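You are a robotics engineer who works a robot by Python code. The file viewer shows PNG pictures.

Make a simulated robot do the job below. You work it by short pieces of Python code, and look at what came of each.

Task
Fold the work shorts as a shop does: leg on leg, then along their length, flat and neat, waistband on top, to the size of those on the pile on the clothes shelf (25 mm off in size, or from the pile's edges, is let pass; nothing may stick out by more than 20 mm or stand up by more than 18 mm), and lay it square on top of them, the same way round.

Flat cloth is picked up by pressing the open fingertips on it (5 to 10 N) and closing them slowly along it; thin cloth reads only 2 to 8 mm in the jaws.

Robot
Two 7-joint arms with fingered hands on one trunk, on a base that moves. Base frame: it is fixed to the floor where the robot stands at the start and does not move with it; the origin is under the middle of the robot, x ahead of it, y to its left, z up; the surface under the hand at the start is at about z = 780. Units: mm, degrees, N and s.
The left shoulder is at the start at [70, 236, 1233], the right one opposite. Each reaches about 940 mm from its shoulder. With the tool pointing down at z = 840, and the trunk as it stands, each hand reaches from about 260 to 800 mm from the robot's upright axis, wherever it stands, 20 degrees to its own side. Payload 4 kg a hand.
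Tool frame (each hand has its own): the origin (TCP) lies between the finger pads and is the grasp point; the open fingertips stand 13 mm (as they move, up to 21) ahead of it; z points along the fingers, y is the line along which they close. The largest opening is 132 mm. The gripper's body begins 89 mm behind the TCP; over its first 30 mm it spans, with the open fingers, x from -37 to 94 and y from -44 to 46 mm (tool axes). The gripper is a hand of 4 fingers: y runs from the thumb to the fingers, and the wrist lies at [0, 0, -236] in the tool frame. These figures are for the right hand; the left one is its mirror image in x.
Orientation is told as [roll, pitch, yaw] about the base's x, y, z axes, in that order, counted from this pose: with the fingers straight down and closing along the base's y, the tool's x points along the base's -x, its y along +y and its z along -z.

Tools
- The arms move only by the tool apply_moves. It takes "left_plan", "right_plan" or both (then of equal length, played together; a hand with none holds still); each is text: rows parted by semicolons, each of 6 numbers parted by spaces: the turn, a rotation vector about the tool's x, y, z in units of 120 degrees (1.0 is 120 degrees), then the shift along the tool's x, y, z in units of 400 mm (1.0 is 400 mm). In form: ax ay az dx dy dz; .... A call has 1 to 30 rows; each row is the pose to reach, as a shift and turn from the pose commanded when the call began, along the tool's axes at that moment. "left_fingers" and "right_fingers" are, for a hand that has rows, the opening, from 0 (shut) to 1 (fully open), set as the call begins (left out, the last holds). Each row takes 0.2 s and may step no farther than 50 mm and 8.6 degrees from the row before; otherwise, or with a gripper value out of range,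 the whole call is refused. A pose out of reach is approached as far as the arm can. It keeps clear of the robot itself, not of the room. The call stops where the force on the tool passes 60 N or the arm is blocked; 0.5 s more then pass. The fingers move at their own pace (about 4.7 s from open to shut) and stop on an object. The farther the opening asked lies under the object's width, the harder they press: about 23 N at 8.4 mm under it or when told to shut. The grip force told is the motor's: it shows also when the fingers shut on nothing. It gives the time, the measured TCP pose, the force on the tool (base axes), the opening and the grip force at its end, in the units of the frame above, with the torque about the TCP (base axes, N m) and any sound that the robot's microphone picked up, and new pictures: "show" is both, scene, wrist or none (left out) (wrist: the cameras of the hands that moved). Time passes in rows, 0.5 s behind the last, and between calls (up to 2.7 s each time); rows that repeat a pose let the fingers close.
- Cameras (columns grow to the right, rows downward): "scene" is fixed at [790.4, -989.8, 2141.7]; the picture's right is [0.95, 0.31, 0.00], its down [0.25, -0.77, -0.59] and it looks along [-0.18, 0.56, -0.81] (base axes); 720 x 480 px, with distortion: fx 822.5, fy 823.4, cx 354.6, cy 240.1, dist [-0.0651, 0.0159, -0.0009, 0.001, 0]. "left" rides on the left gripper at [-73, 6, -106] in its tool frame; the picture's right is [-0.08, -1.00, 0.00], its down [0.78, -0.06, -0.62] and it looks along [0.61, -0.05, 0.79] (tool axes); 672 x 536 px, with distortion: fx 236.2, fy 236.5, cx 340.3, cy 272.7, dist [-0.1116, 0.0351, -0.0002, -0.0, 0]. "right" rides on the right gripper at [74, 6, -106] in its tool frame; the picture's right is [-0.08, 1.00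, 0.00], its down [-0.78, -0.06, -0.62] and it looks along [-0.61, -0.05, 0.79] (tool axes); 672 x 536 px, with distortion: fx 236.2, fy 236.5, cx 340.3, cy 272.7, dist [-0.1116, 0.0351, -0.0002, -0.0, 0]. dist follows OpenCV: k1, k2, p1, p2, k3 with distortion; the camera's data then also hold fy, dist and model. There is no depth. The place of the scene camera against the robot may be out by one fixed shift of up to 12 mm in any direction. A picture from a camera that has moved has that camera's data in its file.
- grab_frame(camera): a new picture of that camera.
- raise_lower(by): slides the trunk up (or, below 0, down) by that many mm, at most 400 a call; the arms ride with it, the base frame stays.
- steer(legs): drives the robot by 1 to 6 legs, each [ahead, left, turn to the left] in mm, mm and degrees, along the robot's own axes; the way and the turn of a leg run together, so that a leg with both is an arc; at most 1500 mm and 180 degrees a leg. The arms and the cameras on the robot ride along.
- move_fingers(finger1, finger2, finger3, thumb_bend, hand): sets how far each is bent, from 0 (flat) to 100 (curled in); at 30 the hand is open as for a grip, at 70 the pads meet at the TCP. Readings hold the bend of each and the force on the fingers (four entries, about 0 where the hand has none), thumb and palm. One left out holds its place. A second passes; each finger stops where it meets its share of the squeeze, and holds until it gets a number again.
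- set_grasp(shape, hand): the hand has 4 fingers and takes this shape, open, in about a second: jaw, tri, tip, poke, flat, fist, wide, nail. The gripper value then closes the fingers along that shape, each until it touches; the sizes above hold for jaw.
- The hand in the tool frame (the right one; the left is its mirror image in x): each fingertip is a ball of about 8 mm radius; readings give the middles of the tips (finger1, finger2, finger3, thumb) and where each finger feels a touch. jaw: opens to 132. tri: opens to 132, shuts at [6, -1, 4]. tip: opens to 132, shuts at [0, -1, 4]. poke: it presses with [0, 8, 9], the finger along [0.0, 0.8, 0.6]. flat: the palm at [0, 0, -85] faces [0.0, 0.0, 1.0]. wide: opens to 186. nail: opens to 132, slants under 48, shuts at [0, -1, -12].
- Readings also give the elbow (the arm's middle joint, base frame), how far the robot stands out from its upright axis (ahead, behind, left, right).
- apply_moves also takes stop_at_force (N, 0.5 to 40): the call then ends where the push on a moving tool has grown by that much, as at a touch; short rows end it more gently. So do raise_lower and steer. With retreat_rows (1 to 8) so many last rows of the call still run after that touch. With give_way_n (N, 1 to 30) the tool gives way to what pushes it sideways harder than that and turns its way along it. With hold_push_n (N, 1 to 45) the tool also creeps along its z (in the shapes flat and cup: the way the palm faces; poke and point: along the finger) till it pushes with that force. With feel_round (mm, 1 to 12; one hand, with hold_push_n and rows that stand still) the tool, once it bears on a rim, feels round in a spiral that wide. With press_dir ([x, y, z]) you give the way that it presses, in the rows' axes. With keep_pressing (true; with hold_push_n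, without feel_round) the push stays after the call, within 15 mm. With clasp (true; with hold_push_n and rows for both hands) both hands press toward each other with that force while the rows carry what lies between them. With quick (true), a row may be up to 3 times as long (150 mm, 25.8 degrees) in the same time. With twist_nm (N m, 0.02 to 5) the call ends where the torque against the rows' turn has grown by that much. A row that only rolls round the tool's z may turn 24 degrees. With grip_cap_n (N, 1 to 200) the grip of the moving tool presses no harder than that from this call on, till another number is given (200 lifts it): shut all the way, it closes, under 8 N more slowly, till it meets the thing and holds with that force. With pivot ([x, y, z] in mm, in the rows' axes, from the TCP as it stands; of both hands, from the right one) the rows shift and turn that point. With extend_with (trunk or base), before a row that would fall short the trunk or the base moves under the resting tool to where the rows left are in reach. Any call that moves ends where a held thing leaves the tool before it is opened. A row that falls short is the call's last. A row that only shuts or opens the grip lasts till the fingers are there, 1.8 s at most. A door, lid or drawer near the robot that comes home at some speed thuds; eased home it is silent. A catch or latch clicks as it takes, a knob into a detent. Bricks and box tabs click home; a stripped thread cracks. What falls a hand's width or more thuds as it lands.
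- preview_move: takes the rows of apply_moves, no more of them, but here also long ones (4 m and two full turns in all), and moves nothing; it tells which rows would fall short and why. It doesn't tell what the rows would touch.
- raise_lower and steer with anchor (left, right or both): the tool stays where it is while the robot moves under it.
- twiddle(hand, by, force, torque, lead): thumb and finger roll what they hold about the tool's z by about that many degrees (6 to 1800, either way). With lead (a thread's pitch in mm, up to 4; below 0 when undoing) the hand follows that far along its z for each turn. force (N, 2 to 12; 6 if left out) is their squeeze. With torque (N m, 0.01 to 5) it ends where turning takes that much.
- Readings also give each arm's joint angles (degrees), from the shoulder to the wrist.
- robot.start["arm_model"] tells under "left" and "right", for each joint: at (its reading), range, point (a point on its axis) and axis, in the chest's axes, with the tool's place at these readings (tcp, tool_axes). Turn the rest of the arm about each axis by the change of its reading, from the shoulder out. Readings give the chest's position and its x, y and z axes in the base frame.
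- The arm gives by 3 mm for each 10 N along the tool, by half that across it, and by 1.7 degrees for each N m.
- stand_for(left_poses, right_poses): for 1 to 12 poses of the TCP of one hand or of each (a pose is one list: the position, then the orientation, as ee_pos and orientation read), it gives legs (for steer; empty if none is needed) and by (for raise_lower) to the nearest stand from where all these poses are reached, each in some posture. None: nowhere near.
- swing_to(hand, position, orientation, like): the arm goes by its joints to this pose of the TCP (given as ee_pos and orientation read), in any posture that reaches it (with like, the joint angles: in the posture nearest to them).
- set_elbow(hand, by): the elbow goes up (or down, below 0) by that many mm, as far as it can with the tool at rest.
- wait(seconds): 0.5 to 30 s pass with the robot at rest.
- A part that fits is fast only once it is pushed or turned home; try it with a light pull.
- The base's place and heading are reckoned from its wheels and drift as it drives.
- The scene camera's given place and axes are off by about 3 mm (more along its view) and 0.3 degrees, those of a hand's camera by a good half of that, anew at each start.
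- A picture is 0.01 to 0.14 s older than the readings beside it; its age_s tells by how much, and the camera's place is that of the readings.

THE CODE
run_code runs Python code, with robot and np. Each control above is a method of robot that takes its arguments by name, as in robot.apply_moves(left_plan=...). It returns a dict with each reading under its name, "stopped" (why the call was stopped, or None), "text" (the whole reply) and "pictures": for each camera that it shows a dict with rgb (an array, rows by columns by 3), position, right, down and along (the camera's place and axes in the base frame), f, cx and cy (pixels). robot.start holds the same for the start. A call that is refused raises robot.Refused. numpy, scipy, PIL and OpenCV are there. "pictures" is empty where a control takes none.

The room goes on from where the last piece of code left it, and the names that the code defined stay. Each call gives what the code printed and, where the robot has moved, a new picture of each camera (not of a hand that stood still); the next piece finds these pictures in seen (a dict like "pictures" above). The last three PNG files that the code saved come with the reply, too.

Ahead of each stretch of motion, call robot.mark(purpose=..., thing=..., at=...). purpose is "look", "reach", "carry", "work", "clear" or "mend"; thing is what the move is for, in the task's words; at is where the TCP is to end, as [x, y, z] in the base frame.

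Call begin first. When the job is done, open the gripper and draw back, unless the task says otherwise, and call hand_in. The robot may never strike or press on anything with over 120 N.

Request:
begin()

```text
The code runs in /workdir/runs/start0.
time_s: 0.0
left_ee_pos: [487.8, 23.2, 1063.7]
left_orientation: [0.1, -0.3, -0.1]
left_ft_force: [0.0, 0.0, 0.0]
left_moment: [0.0, 0.0, 0.0]
left_opening: 131.9
left_grip_force: 0.0
left_shape: jaw
left_bend: [30.0, 30.0, 30.0, 30.0]
left_finger forces: [0.0, 0.0, 0.0, 0.0, 0.0, 0.0]
left_fingertips: [[-23.0, 73.7, 4.6], [0.5, 73.9, 4.5], [22.4, 73.8, 4.6], [-0.8, -76.0, 4.8]]
left_joint angles: [126.2, 12.9, -110.7, 101.5, -71.1, 31.6, -92.5]
left_elbow: [355.2, 284.1, 1428.0]
right_ee_pos: [418.6, -393.5, 1011.9]
right_orientation: [-0.3, -0.2, -0.2]
right_ft_force: [0.0, 0.0, 0.0]
right_moment: [0.0, 0.0, 0.0]
right_opening: 131.9
right_grip_force: 0.0
right_shape: jaw
right_bend: [30.0, 30.0, 30.0, 30.0]
right_finger forces: [0.0, 0.0, 0.0, 0.0, 0.1, 0.1]
right_fingertips: [[22.5, 74.4, 4.3], [0.0, 74.3, 4.0], [-22.8, 74.7, 4.3], [0.2, -74.9, 4.1]]
right_joint angles: [-18.2, 127.9, 12.8, 123.5, -61.4, 23.7, 50.4]
right_elbow: [167.8, -505.0, 1431.9]
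trunk travel left (down, up): [-713.0, 227.0]
robot x, y, heading: [0.3, -0.5, -0.3]
stands out: [580.0, 290.0, 340.0, 590.0]
chest position: [4.2, -1.7, 1233.0]
chest axes: [[1.0, 0.0, -0.0031], [0.0, 1.0, 0.0014], [0.0031, -0.0014, 1.0]]
at 0 s; pictures: scene, right, left
```

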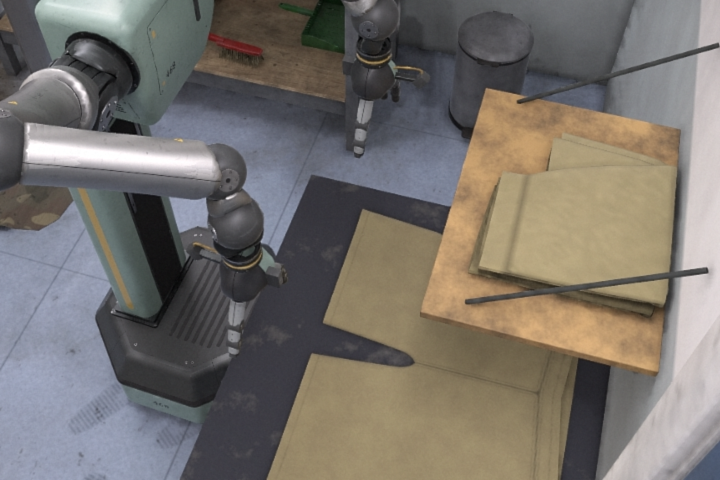

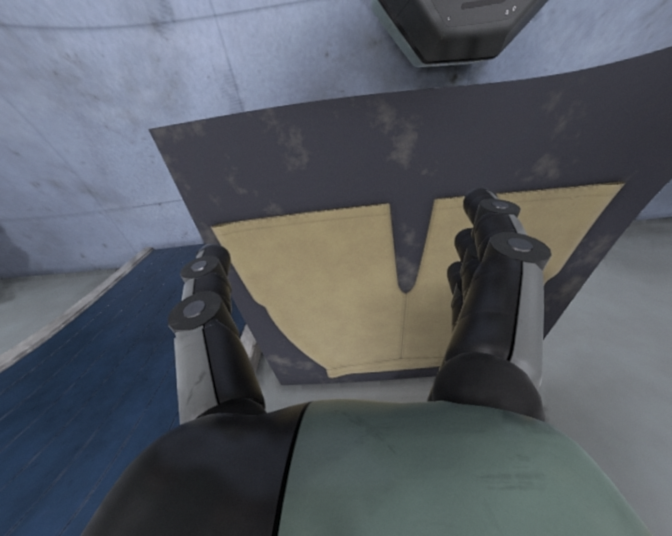

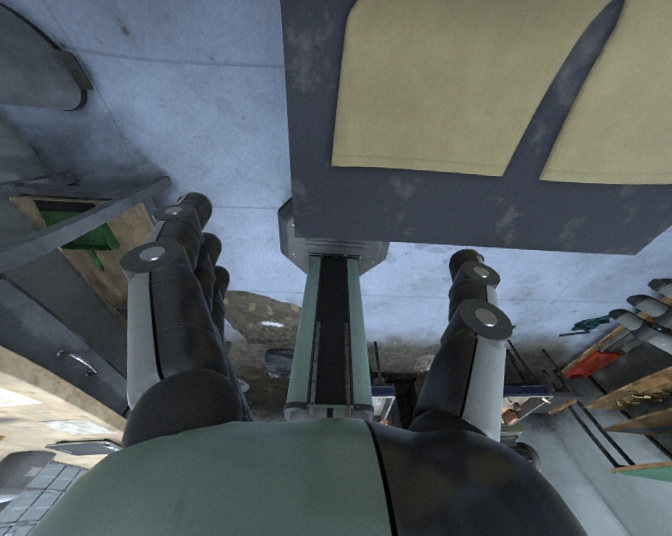

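```python
import numpy as np, cv2
from PIL import Image
S=robot.start
print(S.keys())
for k,p in S['pictures'].items():
    print(k,{a:(b if a!='rgb' else b.shape) for a,b in p.items()})
    Image.fromarray(p['rgb']).resize((p['rgb'].shape[1]*2,p['rgb'].shape[0]*2),Image.LANCZOS).save(f'{k}0.png')
print(S['arm_model'])
print([m for m in dir(robot) if not m.startswith('_')])
```

```text
dict_keys(['stopped', 'text', 'time_s', 'left_ee_pos', 'left_orientation', 'left_ft_force', 'left_moment', 'left_opening', 'left_grip_force', 'left_shape', 'left_bend', 'left_finger forces', 'left_fingertips', 'left_joint angles', 'left_elbow', 'right_ee_pos', 'right_orientation', 'right_ft_force', 'right_moment', 'right_opening', 'right_grip_force', 'right_shape', 'right_bend', 'right_finger forces', 'right_fingertips', 'right_joint angles', 'right_elbow', 'trunk travel left (down, up)', 'robot x, y, heading', 'stands out', 'chest position', 'chest axes', 'pictures', 'arm_model'])
scene {'position': array([ 790.4, -989.8, 2141.7]), 'right': array([0.9492, 0.3147, 0.    ]), 'down': array([ 0.2547, -0.7681, -0.5875]), 'along': array([-0.1849,  0.5576, -0.8092]), 'f': 822.5, 'cx': 354.6, 'cy': 240.1, 'fy': 823.4, 'dist': array([-0.0651,  0.0159, -0.0009,  0.001 ,  0.    ]), 'model': 'radial', 'age_s': 0.028, 'rgb': (480, 720, 3)}
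right {'position': array([ 344.7, -386.3, 1116.9]), 'right': array([ 0.0818,  0.9967, -0.0049]), 'down': array([ 0.7828, -0.0612,  0.6193]), 'along': array([ 0.6168, -0.0544, -0.7852]), 'f': 236.2, 'cx': 340.3, 'cy': 272.7, 'fy': 236.5, 'dist': array([-0.1116,  0.0351, -0.0002, -0.    ,  0.    ]), 'model': 'radial', 'age_s': 0.042, 'rgb': (536, 672, 3)}
left {'position': array([ 560.6,   28. , 1171.1]), 'right': array([ 0.0753, -0.9971, -0.0025]), 'down': array([-0.788 , -0.0611,  0.6126]), 'along': array([-0.611 , -0.0442, -0.7903]), 'f': 236.2, 'cx': 340.3, 'cy': 272.7, 'fy': 236.5, 'dist': array([-0.1116,  0.0351, -0.0002, -0.    ,  0.    ]), 'model': 'radial', 'age_s': 0.04, 'rgb': (536, 672, 3)}
{'left': {'at': [126.2, 12.88, -110.69, 101.54, -71.15, 31.63, -92.52], 'range': [[-66.0, 170.0], [-23.0, 147.0], [-147.0, 147.0], [2.0, 144.0], [-84.0, 84.0], [-115.0, 115.0], [-172.0, 172.0]], 'point': [[66.2, 163.9, 0.3], [66.2, 237.2, 0.2], [148.0, 260.5, 60.4], [350.6, 286.3, 195.9], [436.8, 24.5, 136.5], [478.7, 26.2, 70.1], [479.3, 26.1, 15.1]], 'axis': [[0.0, -1.0, 0.0014], [-0.5931, 0.0011, 0.8051], [-0.7849, -0.2237, -0.5779], [0.4915, 0.3433, -0.8004], [-0.8445, -0.0366, -0.5343], [-0.0425, 0.9991, -0.0012], [-0.0116, 0.0007, 0.9999]], 'slides': [False, False, False, False, False, False, False], 'tcp': [481.4, 26.0, -166.2], 'tool_axes': [[-0.9999, 0.0014, -0.0116], [0.0014, 1.0, -0.0007], [0.0116, -0.0007, -0.9999]]}, 'right': {'at': [-18.21, 127.94, 12.77, 123.47, -61.38, 23.67, 50.44], 'range': [[-66.0, 170.0], [-23.0, 147.0], [-147.0, 147.0], [2.0, 144.0], [-84.0, 84.0], [-115.0, 115.0], [-172.0, 172.0]], 'point': [[66.2, -160.6, 0.7], [66.2, -233.8, 0.8], [86.0, -315.9, 61.8], [163.1, -503.3, 200.0], [385.0, -368.1, 90.6], [409.9, -388.9, 19.1], [410.4, -389.4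, -35.9]], 'axis': [[0.0, -1.0, 0.0014], [-0.9509, 0.0004, 0.3095], [0.1903, -0.7879, 0.5857], [0.0279, 0.6007, 0.799], [0.6999, -0.5824, 0.4134], [0.6398, 0.7685, -0.0006], [0.0097, -0.0088, -0.9999]], 'slides': [False, False, False, False, False, False, False], 'tcp': [412.2, -391.0, -217.2], 'tool_axes': [[-0.9999, 0.0037, -0.0097], [0.0038, 1.0, -0.0088], [0.0097, -0.0088, -0.9999]]}}
['Refused', 'start']
at 0 s; pictures: scene0.png, right0.png, left0.png
```

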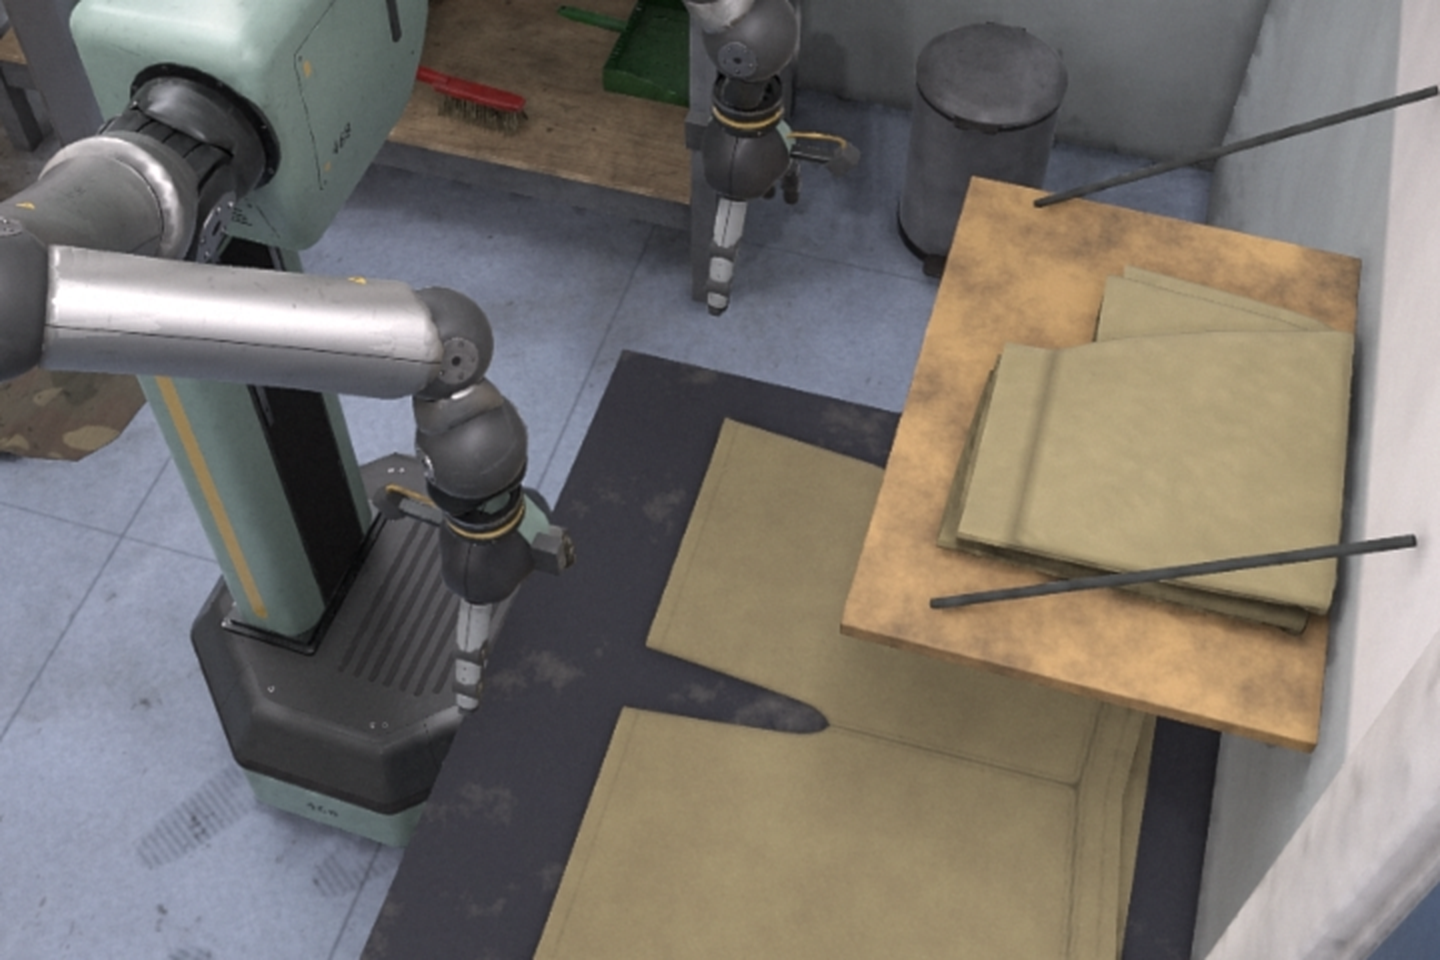

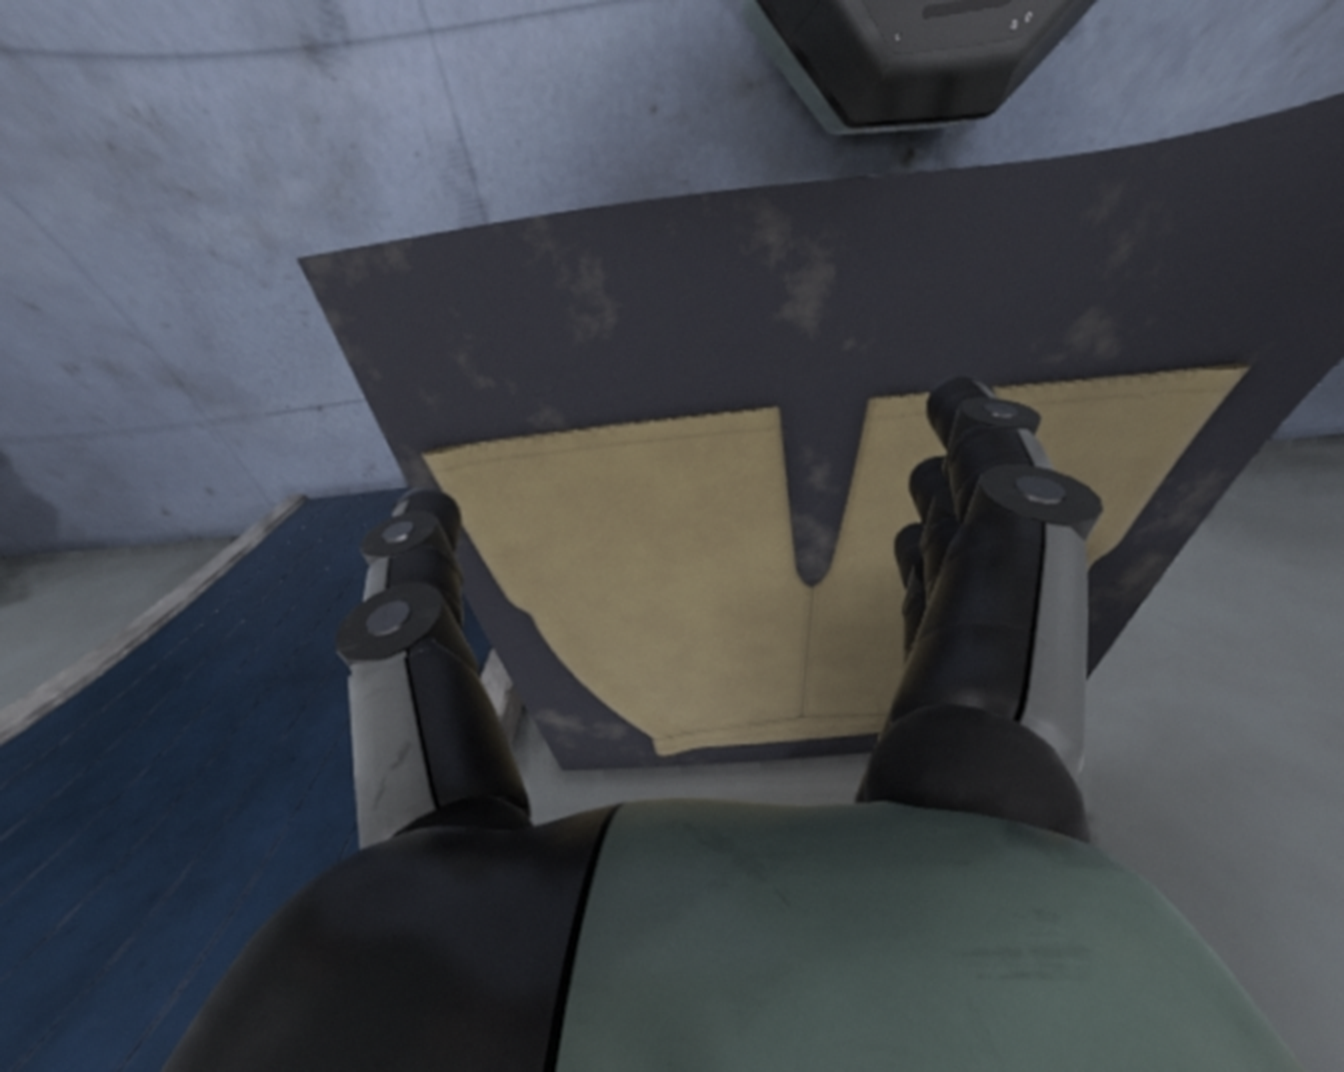

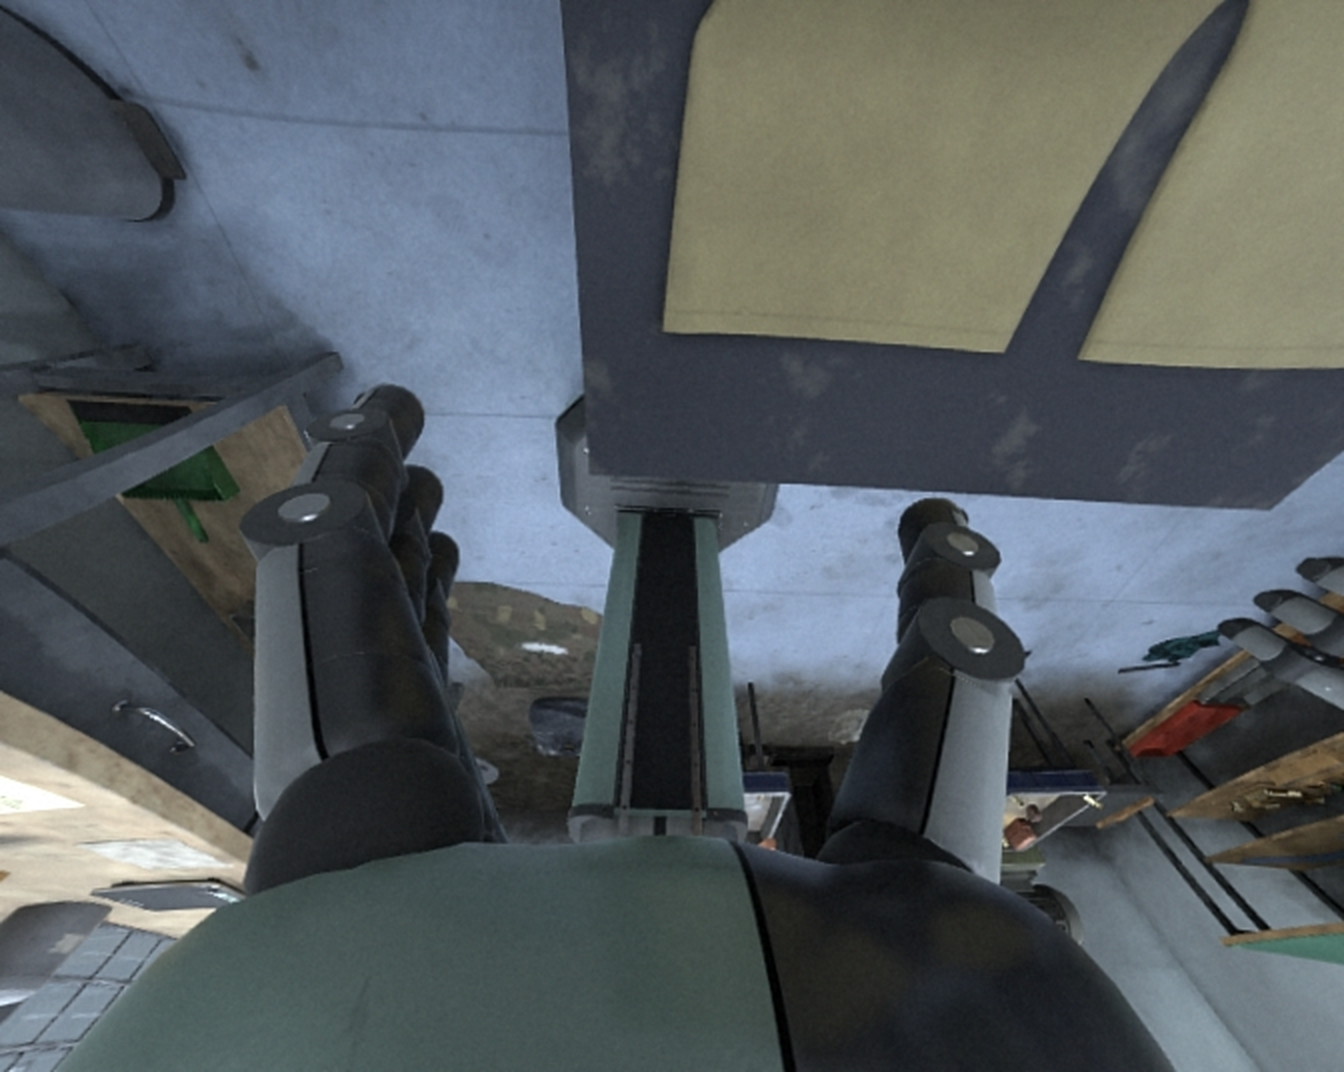

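```python
from scipy.spatial.transform import Rotation as Rot
from PIL import ImageDraw
def camK(p): return np.array([[p['f'],0,p['cx']],[0,p.get('fy',p['f']),p['cy']],[0,0,1.]])
def camR(p):
    R=np.array([p['right'],p['down'],p['along']],float)
    u,s,vt=np.linalg.svd(R); return u@vt
def proj(p,X):
    X=np.atleast_2d(np.array(X,float)); c=(X-p['position'])@camR(p).T
    x=c[:,0]/c[:,2]; y=c[:,1]/c[:,2]; k1,k2,p1,p2,k3=p['dist']
    r2=x*x+y*y; d=1+k1*r2+k2*r2**2+k3*r2**3
    xd=x*d+2*p1*x*y+p2*(r2+2*x*x); yd=y*d+p1*(r2+2*y*y)+2*p2*x*y
    uv=np.stack([p['f']*xd+p['cx'],p.get('fy',p['f'])*yd+p['cy']],1)
    uv[(c[:,2]<=0)|(r2>6)]=-1000
    return uv
def ray(p,uv):
    uv=np.array(uv,float).reshape(-1,1,2)
    n=cv2.undistortPointsIter(uv,camK(p),np.array(p['dist'],float),None,None,(cv2.TERM_CRITERIA_COUNT|cv2.TERM_CRITERIA_EPS,100,1e-9)).reshape(-1,2)
    d=np.c_[n,np.ones(len(n))]@camR(p)
    return d/np.linalg.norm(d,axis=1,keepdims=True)
def bp(p,uv,z):
    d=ray(p,uv); t=(z-p['position'][2])/d[:,2]
    return p['position']+d*t[:,None]
def tri(obs):
    A=np.zeros((3,3));b=np.zeros(3)
    for p,uv in obs:
        d=ray(p,uv)[0];M=np.eye(3)-np.outer(d,d);A+=M;b+=M@p['position']
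    X=np.linalg.solve(A,b)
    return X,[float(np.linalg.norm(np.cross(X-p['position'],ray(p,uv)[0]))) for p,uv in obs]
def ortho(p,z,xr=(250,1150),yr=(-800,300),s=1.0,grid=True,name=None):
    # image: up = +x, left = +y
    xs=np.arange(xr[1],xr[0],-1/s); ys=np.arange(yr[1],yr[0],-1/s)
    Y,X=np.meshgrid(ys,xs)
    uv=proj(p,np.stack([X.ravel(),Y.ravel(),np.full(X.size,z)],1)).astype(np.float32)
    im=cv2.remap(p['rgb'],uv[:,0].reshape(X.shape),uv[:,1].reshape(X.shape),cv2.INTER_CUBIC)
    I=Image.fromarray(im)
    if grid:
        D=ImageDraw.Draw(I,'RGBA')
        g=100 if s<1.5 else 50
        for x in range(int(np.ceil(xr[0]/g))*g,int(xr[1])+1,g):
            D.line([(0,(xr[1]-x)*s),(I.width,(xr[1]-x)*s)],fill=(255,255,0,70)); D.text((2,(xr[1]-x)*s),str(x),fill=(255,0,0,255))
        for y in range(int(np.ceil(yr[0]/g))*g,int(yr[1])+1,g):
            D.line([((yr[1]-y)*s,0),((yr[1]-y)*s,I.height)],fill=(255,255,0,70)); D.text(((yr[1]-y)*s+2,2),str(y),fill=(255,0,0,255))
    if name: I.save(name)
    return I
P0=S['pictures']
for k in P0: ortho(P0[k],780,name=f'o_{k}.png')
```

```text
at 0 s; pictures: o_scene.png, o_right.png, o_left.png
```

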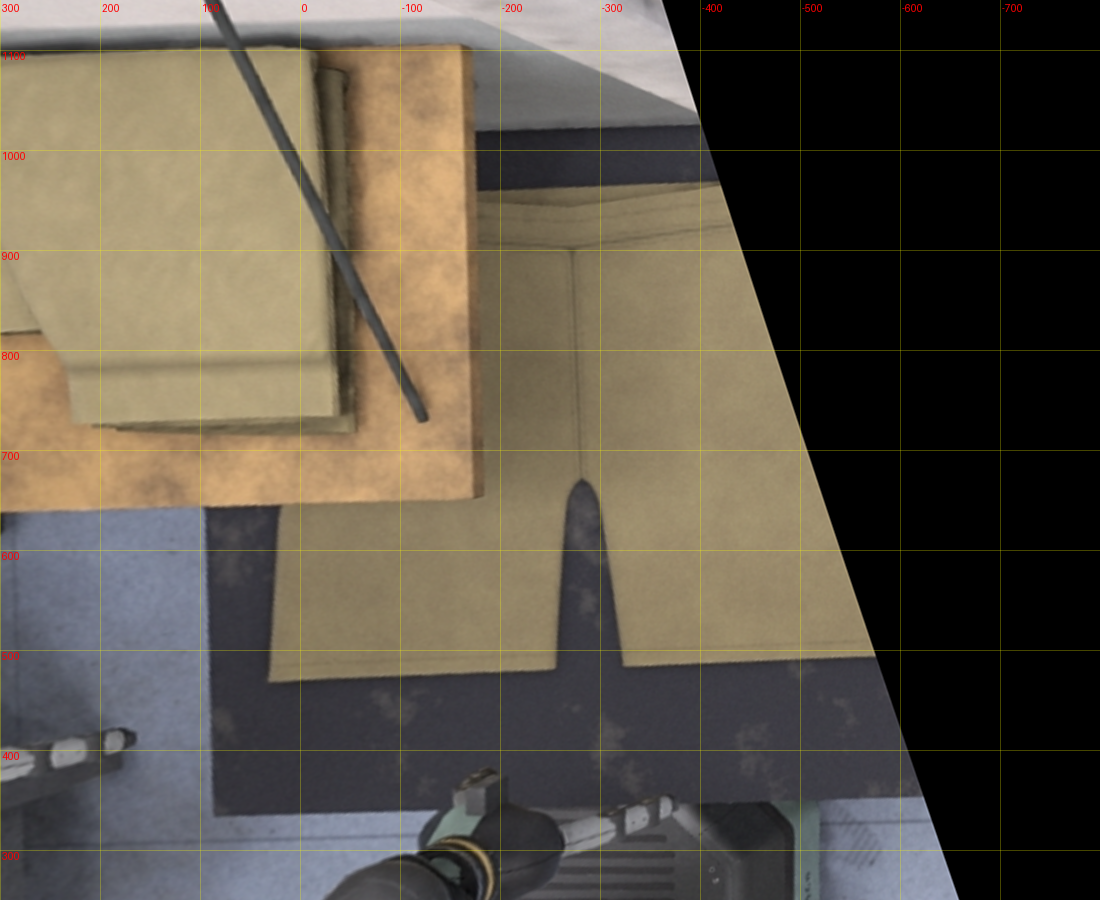

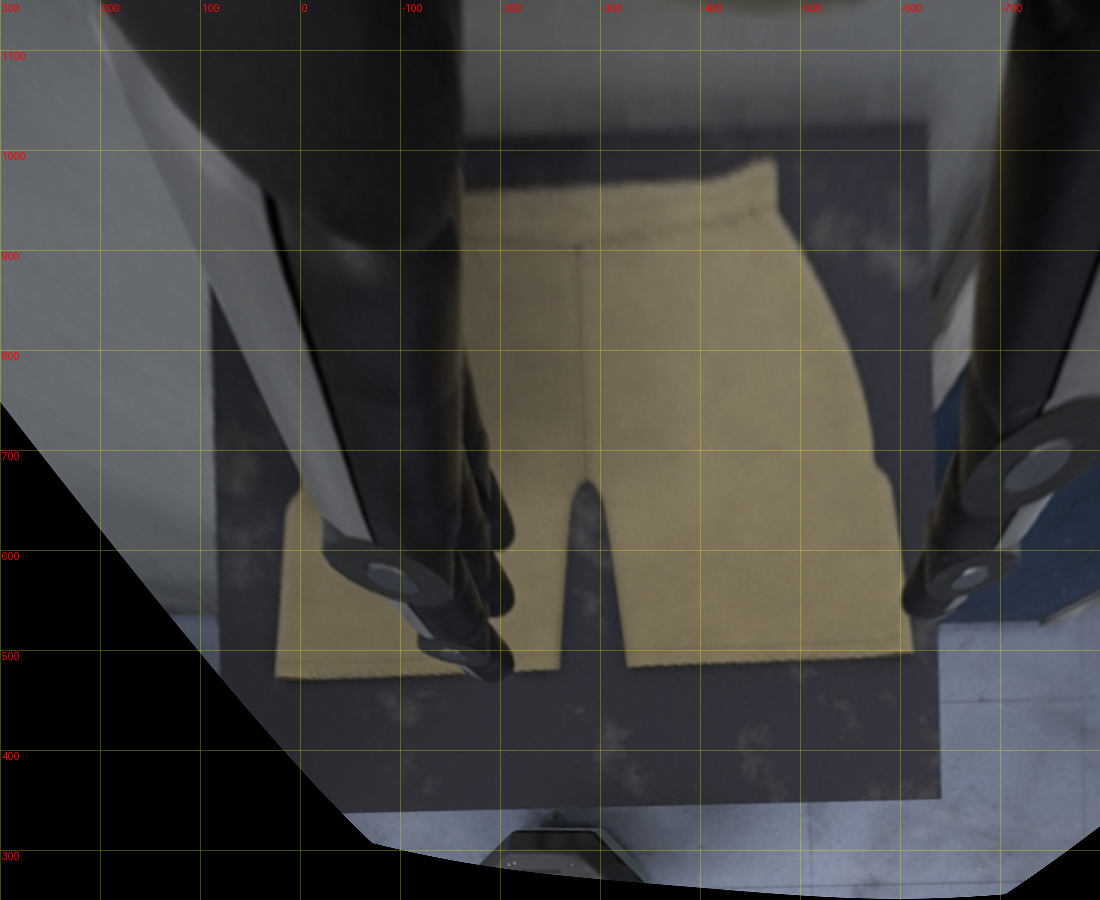

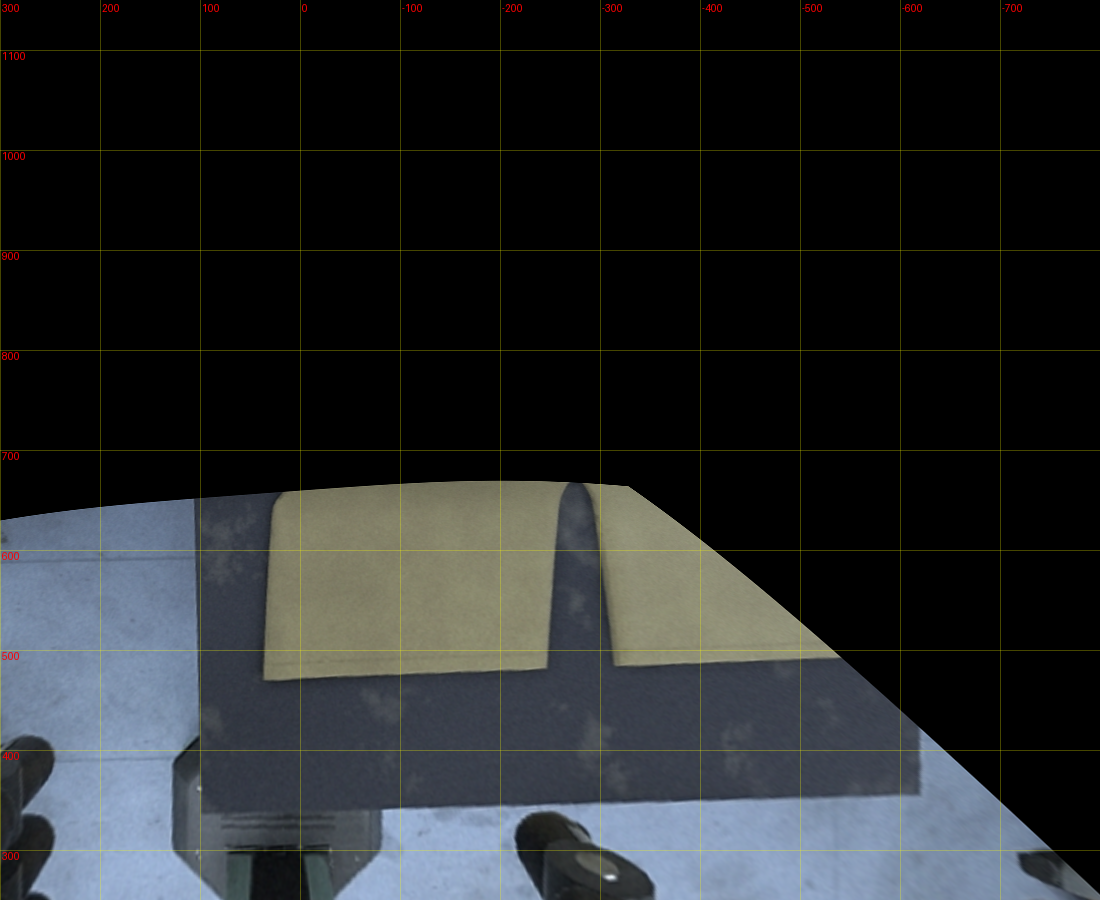

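```python
import time
t=time.time()
def grab(cam,n=1):
    ps=[]
    for i in range(n):
        r=robot.grab_frame(camera=cam)
        p=r['pictures'][cam] if 'pictures' in r else r
        ps.append(p)
    p=dict(ps[-1]); p['rgb']=np.mean([q['rgb'].astype(float) for q in ps],0).round().astype(np.uint8)
    return p
sc0=grab('scene',4)
print(time.time()-t)
def crop(p,box,s,name,gain=1.0):
    im=p['rgb'] if isinstance(p,dict) else p
    im=np.clip(im.astype(float)*gain,0,255).astype(np.uint8)
    I=Image.fromarray(im).crop(box); I=I.resize((int(I.width*s),int(I.height*s)),Image.BICUBIC); I.save(name); return I
crop(sc0,(410,70,720,390),4,'a.png')
crop(sc0,(160,0,460,380),3,'b.png',1.4)
ortho(sc0,1090,xr=(620,1100),yr=(-420,220),s=2,name='c.png')
```

```text
1.9468328952789307
at 0 s; pictures: a.png, b.png, c.png
```

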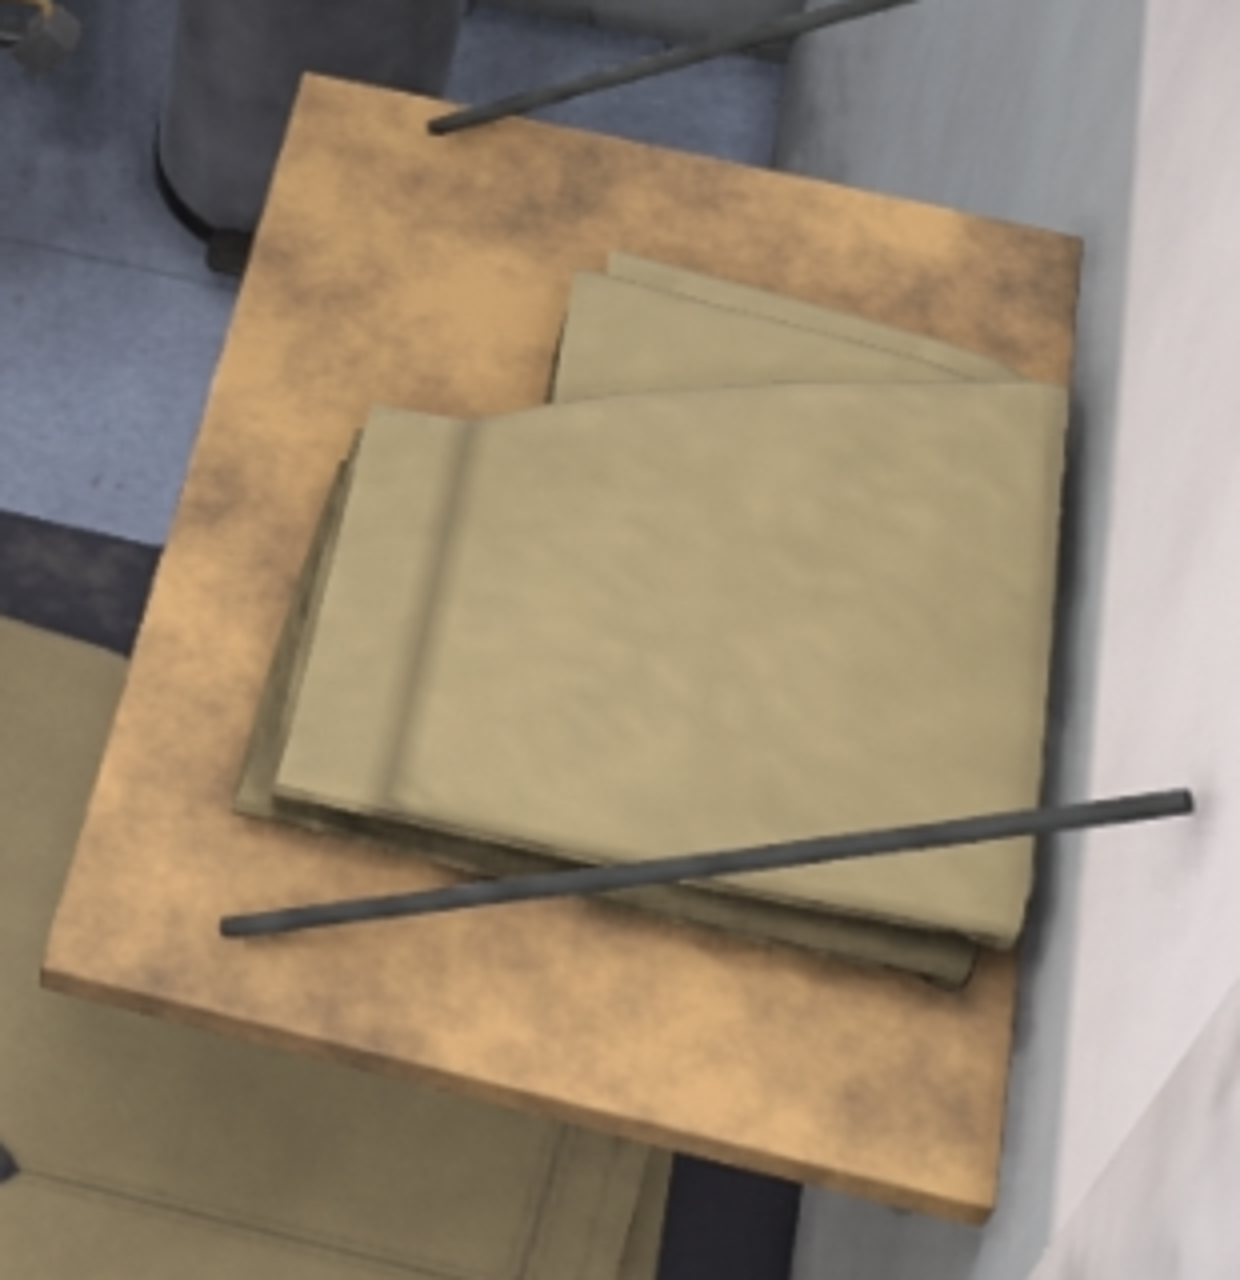

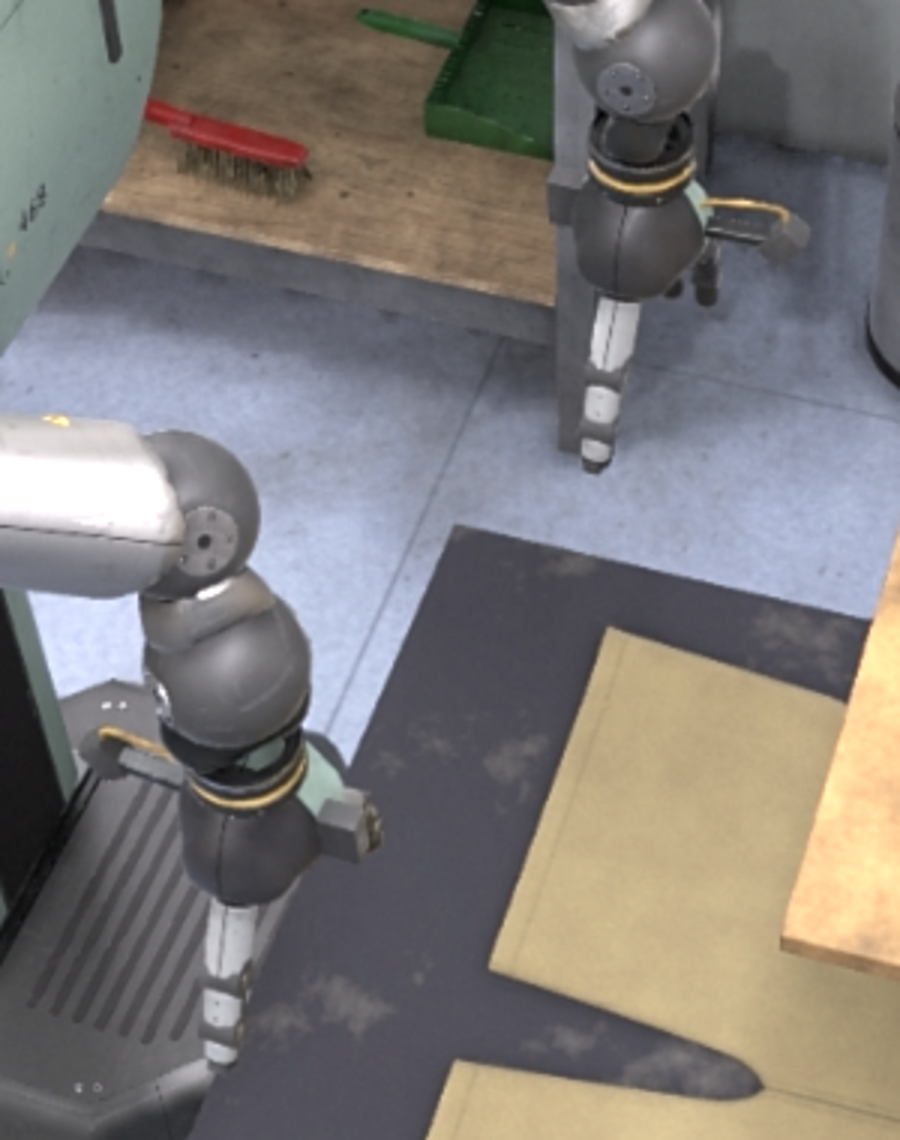

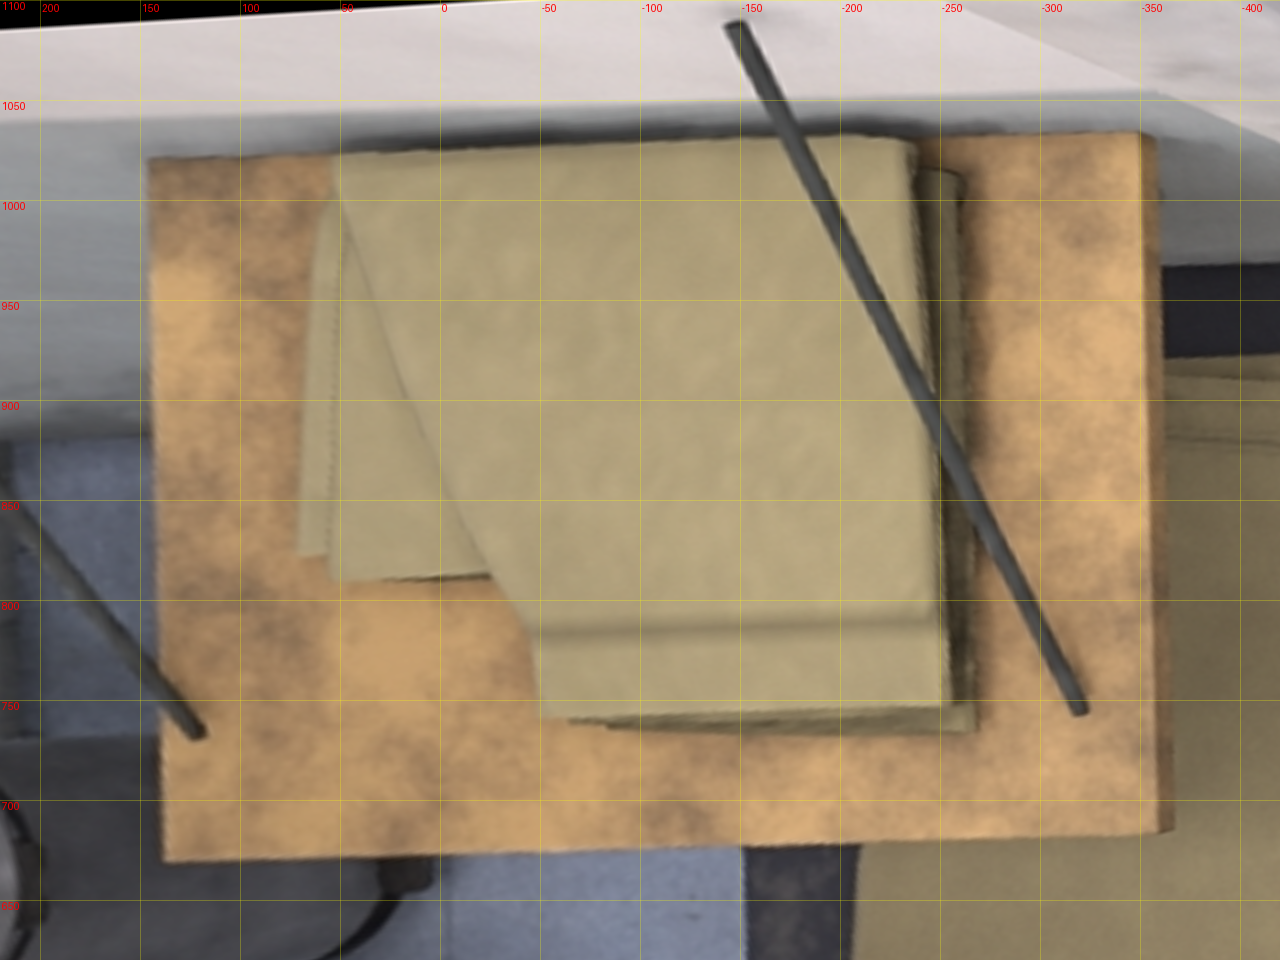

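```python
np.set_printoptions(precision=1,suppress=True,linewidth=160)
# wall-floor line in scene
print('wall/floor scene',bp(sc0,[(410+787/4,70+70/4),(410+775/4,70+160/4)],0))
print('wall/floor right',bp(P0['right'],[(1280/2,440/2),(1340/2,437/2),(310/2,497/2),(395/2,490/2),(5,556/2),(100,540/2)],0))
print('table far edge',bp(sc0,[(410+680/4,70+1160/4),(410+800/4,70+1190/4),(1190/2,955/2)],780))
for z in (1030,1060,1090,1120):
    print(z,bp(sc0,[(410+305/4,70+72/4),(410+1083/4,70+238/4),(410+993/4,70+1210/4),(410+42/4,70+968/4)],z).round().tolist())
# box on right hand
def onY(p,uv,y):
    d=ray(p,uv); t=(y-p['position'][1])/d[:,1]; return p['position']+d*t[:,None]
print(onY(sc0,[(160+380/3,830/3),(160+330/3,800/3),(160+365/3,860/3),(160+100/3,755/3)],-393.5)-S['right_ee_pos'])
print(proj(sc0,[np.array(S['right_ee_pos'])+[0,-75,-4],np.array(S['left_ee_pos'])+[0,-76,-4]])*3-[480,0])

# kinematics
AM=S['arm_model']
def fk_chest(h,q):
    m=AM[h]; T=np.eye(4); pts=[]
    for i in range(7):
        p=np.array(m['point'][i]); a=np.array(m['axis'][i]); a=a/np.linalg.norm(a)
        pts.append(T[:3,:3]@p+T[:3,3])
        R=Rot.from_rotvec(a*np.radians(q[i]-m['at'][i])).as_matrix()
        Ti=np.eye(4);Ti[:3,:3]=R;Ti[:3,3]=p-R@p; T=T@Ti
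    tcp=T[:3,:3]@np.array(m['tcp'])+T[:3,3]
    Rt=T[:3,:3]@np.array(m['tool_axes']).T
    return tcp,Rt,np.array(pts)
R0=np.diag([-1.,1,-1])
def rpy2R(o): return Rot.from_euler('xyz',o,degrees=True).as_matrix()@R0
def R2rpy(R): return Rot.from_matrix(R@R0.T).as_euler('xyz',degrees=True)
for h in ('left','right'):
    t,R,pts=fk_chest(h,S[h+'_joint angles']); C=np.array(S['chest axes']).T
    print(h,C@t+S['chest position'],R2rpy(C@R),'\n',pts@C.T+S['chest position'])
    print(fk_chest(h,np.zeros(7)))
```

```text
wall/floor scene [[ 975.8 1453.3    0. ]
 [ 981.7 1330.8    0. ]]
wall/floor right [[  984.9  1202.2     0. ]
 [  991.4  1335.8     0. ]
 [  954.5 -1545.8     0. ]
 [  956.7 -1264.8     0. ]
 [ 1093.7 -2695.5     0. ]
 [ 1077.4 -2033.2     0. ]]
table far edge [[ 963.8 -181.   780. ]
 [1019.6 -179.3  780. ]
 [1026.  -397.4  780. ]]
1030 [[664.0, 201.0, 1030.0], [1035.0, 210.0, 1030.0], [1049.0, -314.0, 1030.0], [679.0, -324.0, 1030.0]]
1060 [[667.0, 169.0, 1060.0], [1029.0, 178.0, 1060.0], [1042.0, -332.0, 1060.0], [682.0, -342.0, 1060.0]]
1090 [[671.0, 137.0, 1090.0], [1022.0, 146.0, 1090.0], [1035.0, -350.0, 1090.0], [685.0, -360.0, 1090.0]]
1120 [[674.0, 105.0, 1120.0], [1015.0, 113.0, 1120.0], [1028.0, -369.0, 1120.0], [688.0, -378.0, 1120.0]]
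[[ 69.7   0.  128.5]
 [ 44.8   0.  142.9]
 [ 59.4   0.   96.5]
 [-80.7   0.  124.4]]
[[ 220.1 1050. ]
 [ 596.8  446.7]]
left [ 485.5   24.4 1065.5] [-0.  -0.5 -0. ] 
 [[  70.4  162.2 1233.3]
 [  70.4  235.5 1233.3]
 [ 152.4  258.8 1293.3]
 [ 355.4  284.4 1428.2]
 [ 441.7   22.8 1368.3]
 [ 483.4   24.5 1301.8]
 [ 483.9   24.4 1246.8]]
(array([  69.1,  235.9, -942.1]), array([[-0.,  1.,  0.],
       [ 1.,  0., -0.],
       [-0.,  0., -1.]]), array([[  66.2,  163.9,    0.3],
       [  66.2,  237.2,    0.2],
       [  66.5,  237. , -104. ],
       [  98.6,  236.7, -347. ],
       [  68. ,  236.3, -627.3],
       [  68.3,  236.2, -705.8],
       [  68.5,  236.2, -760.8]]))
right [ 415.5 -392.1 1014. ] [-0.4 -0.4 -0.2] 
 [[  70.4 -162.3 1233.3]
 [  70.4 -235.5 1233.3]
 [  90.4 -317.7 1294. ]
 [ 167.8 -505.4 1431.6]
 [ 389.3 -369.9 1321.9]
 [ 414.  -390.5 1250.3]
 [ 414.4 -390.9 1195.3]]
(array([  69.2, -235. , -941.7]), array([[-0.,  1.,  0.],
       [ 1.,  0., -0.],
       [-0.,  0., -1.]]), array([[  66.2, -160.6,    0.7],
       [  66.2, -233.8,    0.8],
       [  66.5, -233.9, -103.4],
       [  98.7, -234.2, -346.5],
       [  68.2, -234.6, -626.8],
       [  68.5, -234.7, -705.3],
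       [  68.7, -234.7, -760.3]]))
at 0 s; pictures: none, as the robot has not moved
```

```python
ims=[ortho(P0[k],0,xr=(-900,1200),yr=(-2000,800),s=0.25,grid=False) for k in ('scene','right','left')]
W=Image.new('RGB',(ims[0].width*2,ims[0].height*2))
for i,I in enumerate(ims):
    D=ImageDraw.Draw(I,'RGBA')
    for x in range(-800,1201,200):
        D.line([(0,(1200-x)/4),(I.width,(1200-x)/4)],fill=(255,255,0,60)); D.text((2,(1200-x)/4),str(x),fill=(255,0,0,255))
    for y in range(-2000,801,200):
        D.line([((800-y)/4,0),((800-y)/4,I.height)],fill=(255,255,0,60)); D.text(((800-y)/4+2,2),str(y),fill=(255,0,0,255))
    W.paste(I,((i%2)*I.width,(i//2)*I.height))
W.save('a.png')
print('chest low front right',onY(sc0,[(160,120),(150,124),(212,20)],-140))
print('column',onY(sc0,[(148,125),(185,262),(160,318),(115,310)],-60))
print('base',bp(P0['right'],[(838/2,133/2),(990/2,120/2),(760/2,10/2)],40),bp(P0['right'],[(880/2,82/2),(1003/2,72/2)],230))
print(bp(sc0,[(400/2,842/2),(262/2,802/2),(246/2,778/2)],40))
```

```text
chest low front right [[ 150.8 -140.  1109.5]
 [ 127.5 -140.  1092. ]
 [ 288.2 -140.  1361.4]]
column [[  59.7  -60.   988.7]
 [  52.7  -60.   516.6]
 [ -86.5  -60.   178.5]
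 [-237.   -60.   141.8]]
base [[ 271.7 -101.2   40. ]
 [ 270.7  169.1   40. ]
 [ 109.5 -244.1   40. ]] [[231.9 -98.1 230. ]
 [235.9  71.7 230. ]]
[[ 100.7 -255.3   40. ]
 [-107.  -262.9   40. ]
 [-145.3 -237.2   40. ]]
at 0 s; pictures: a.png
```

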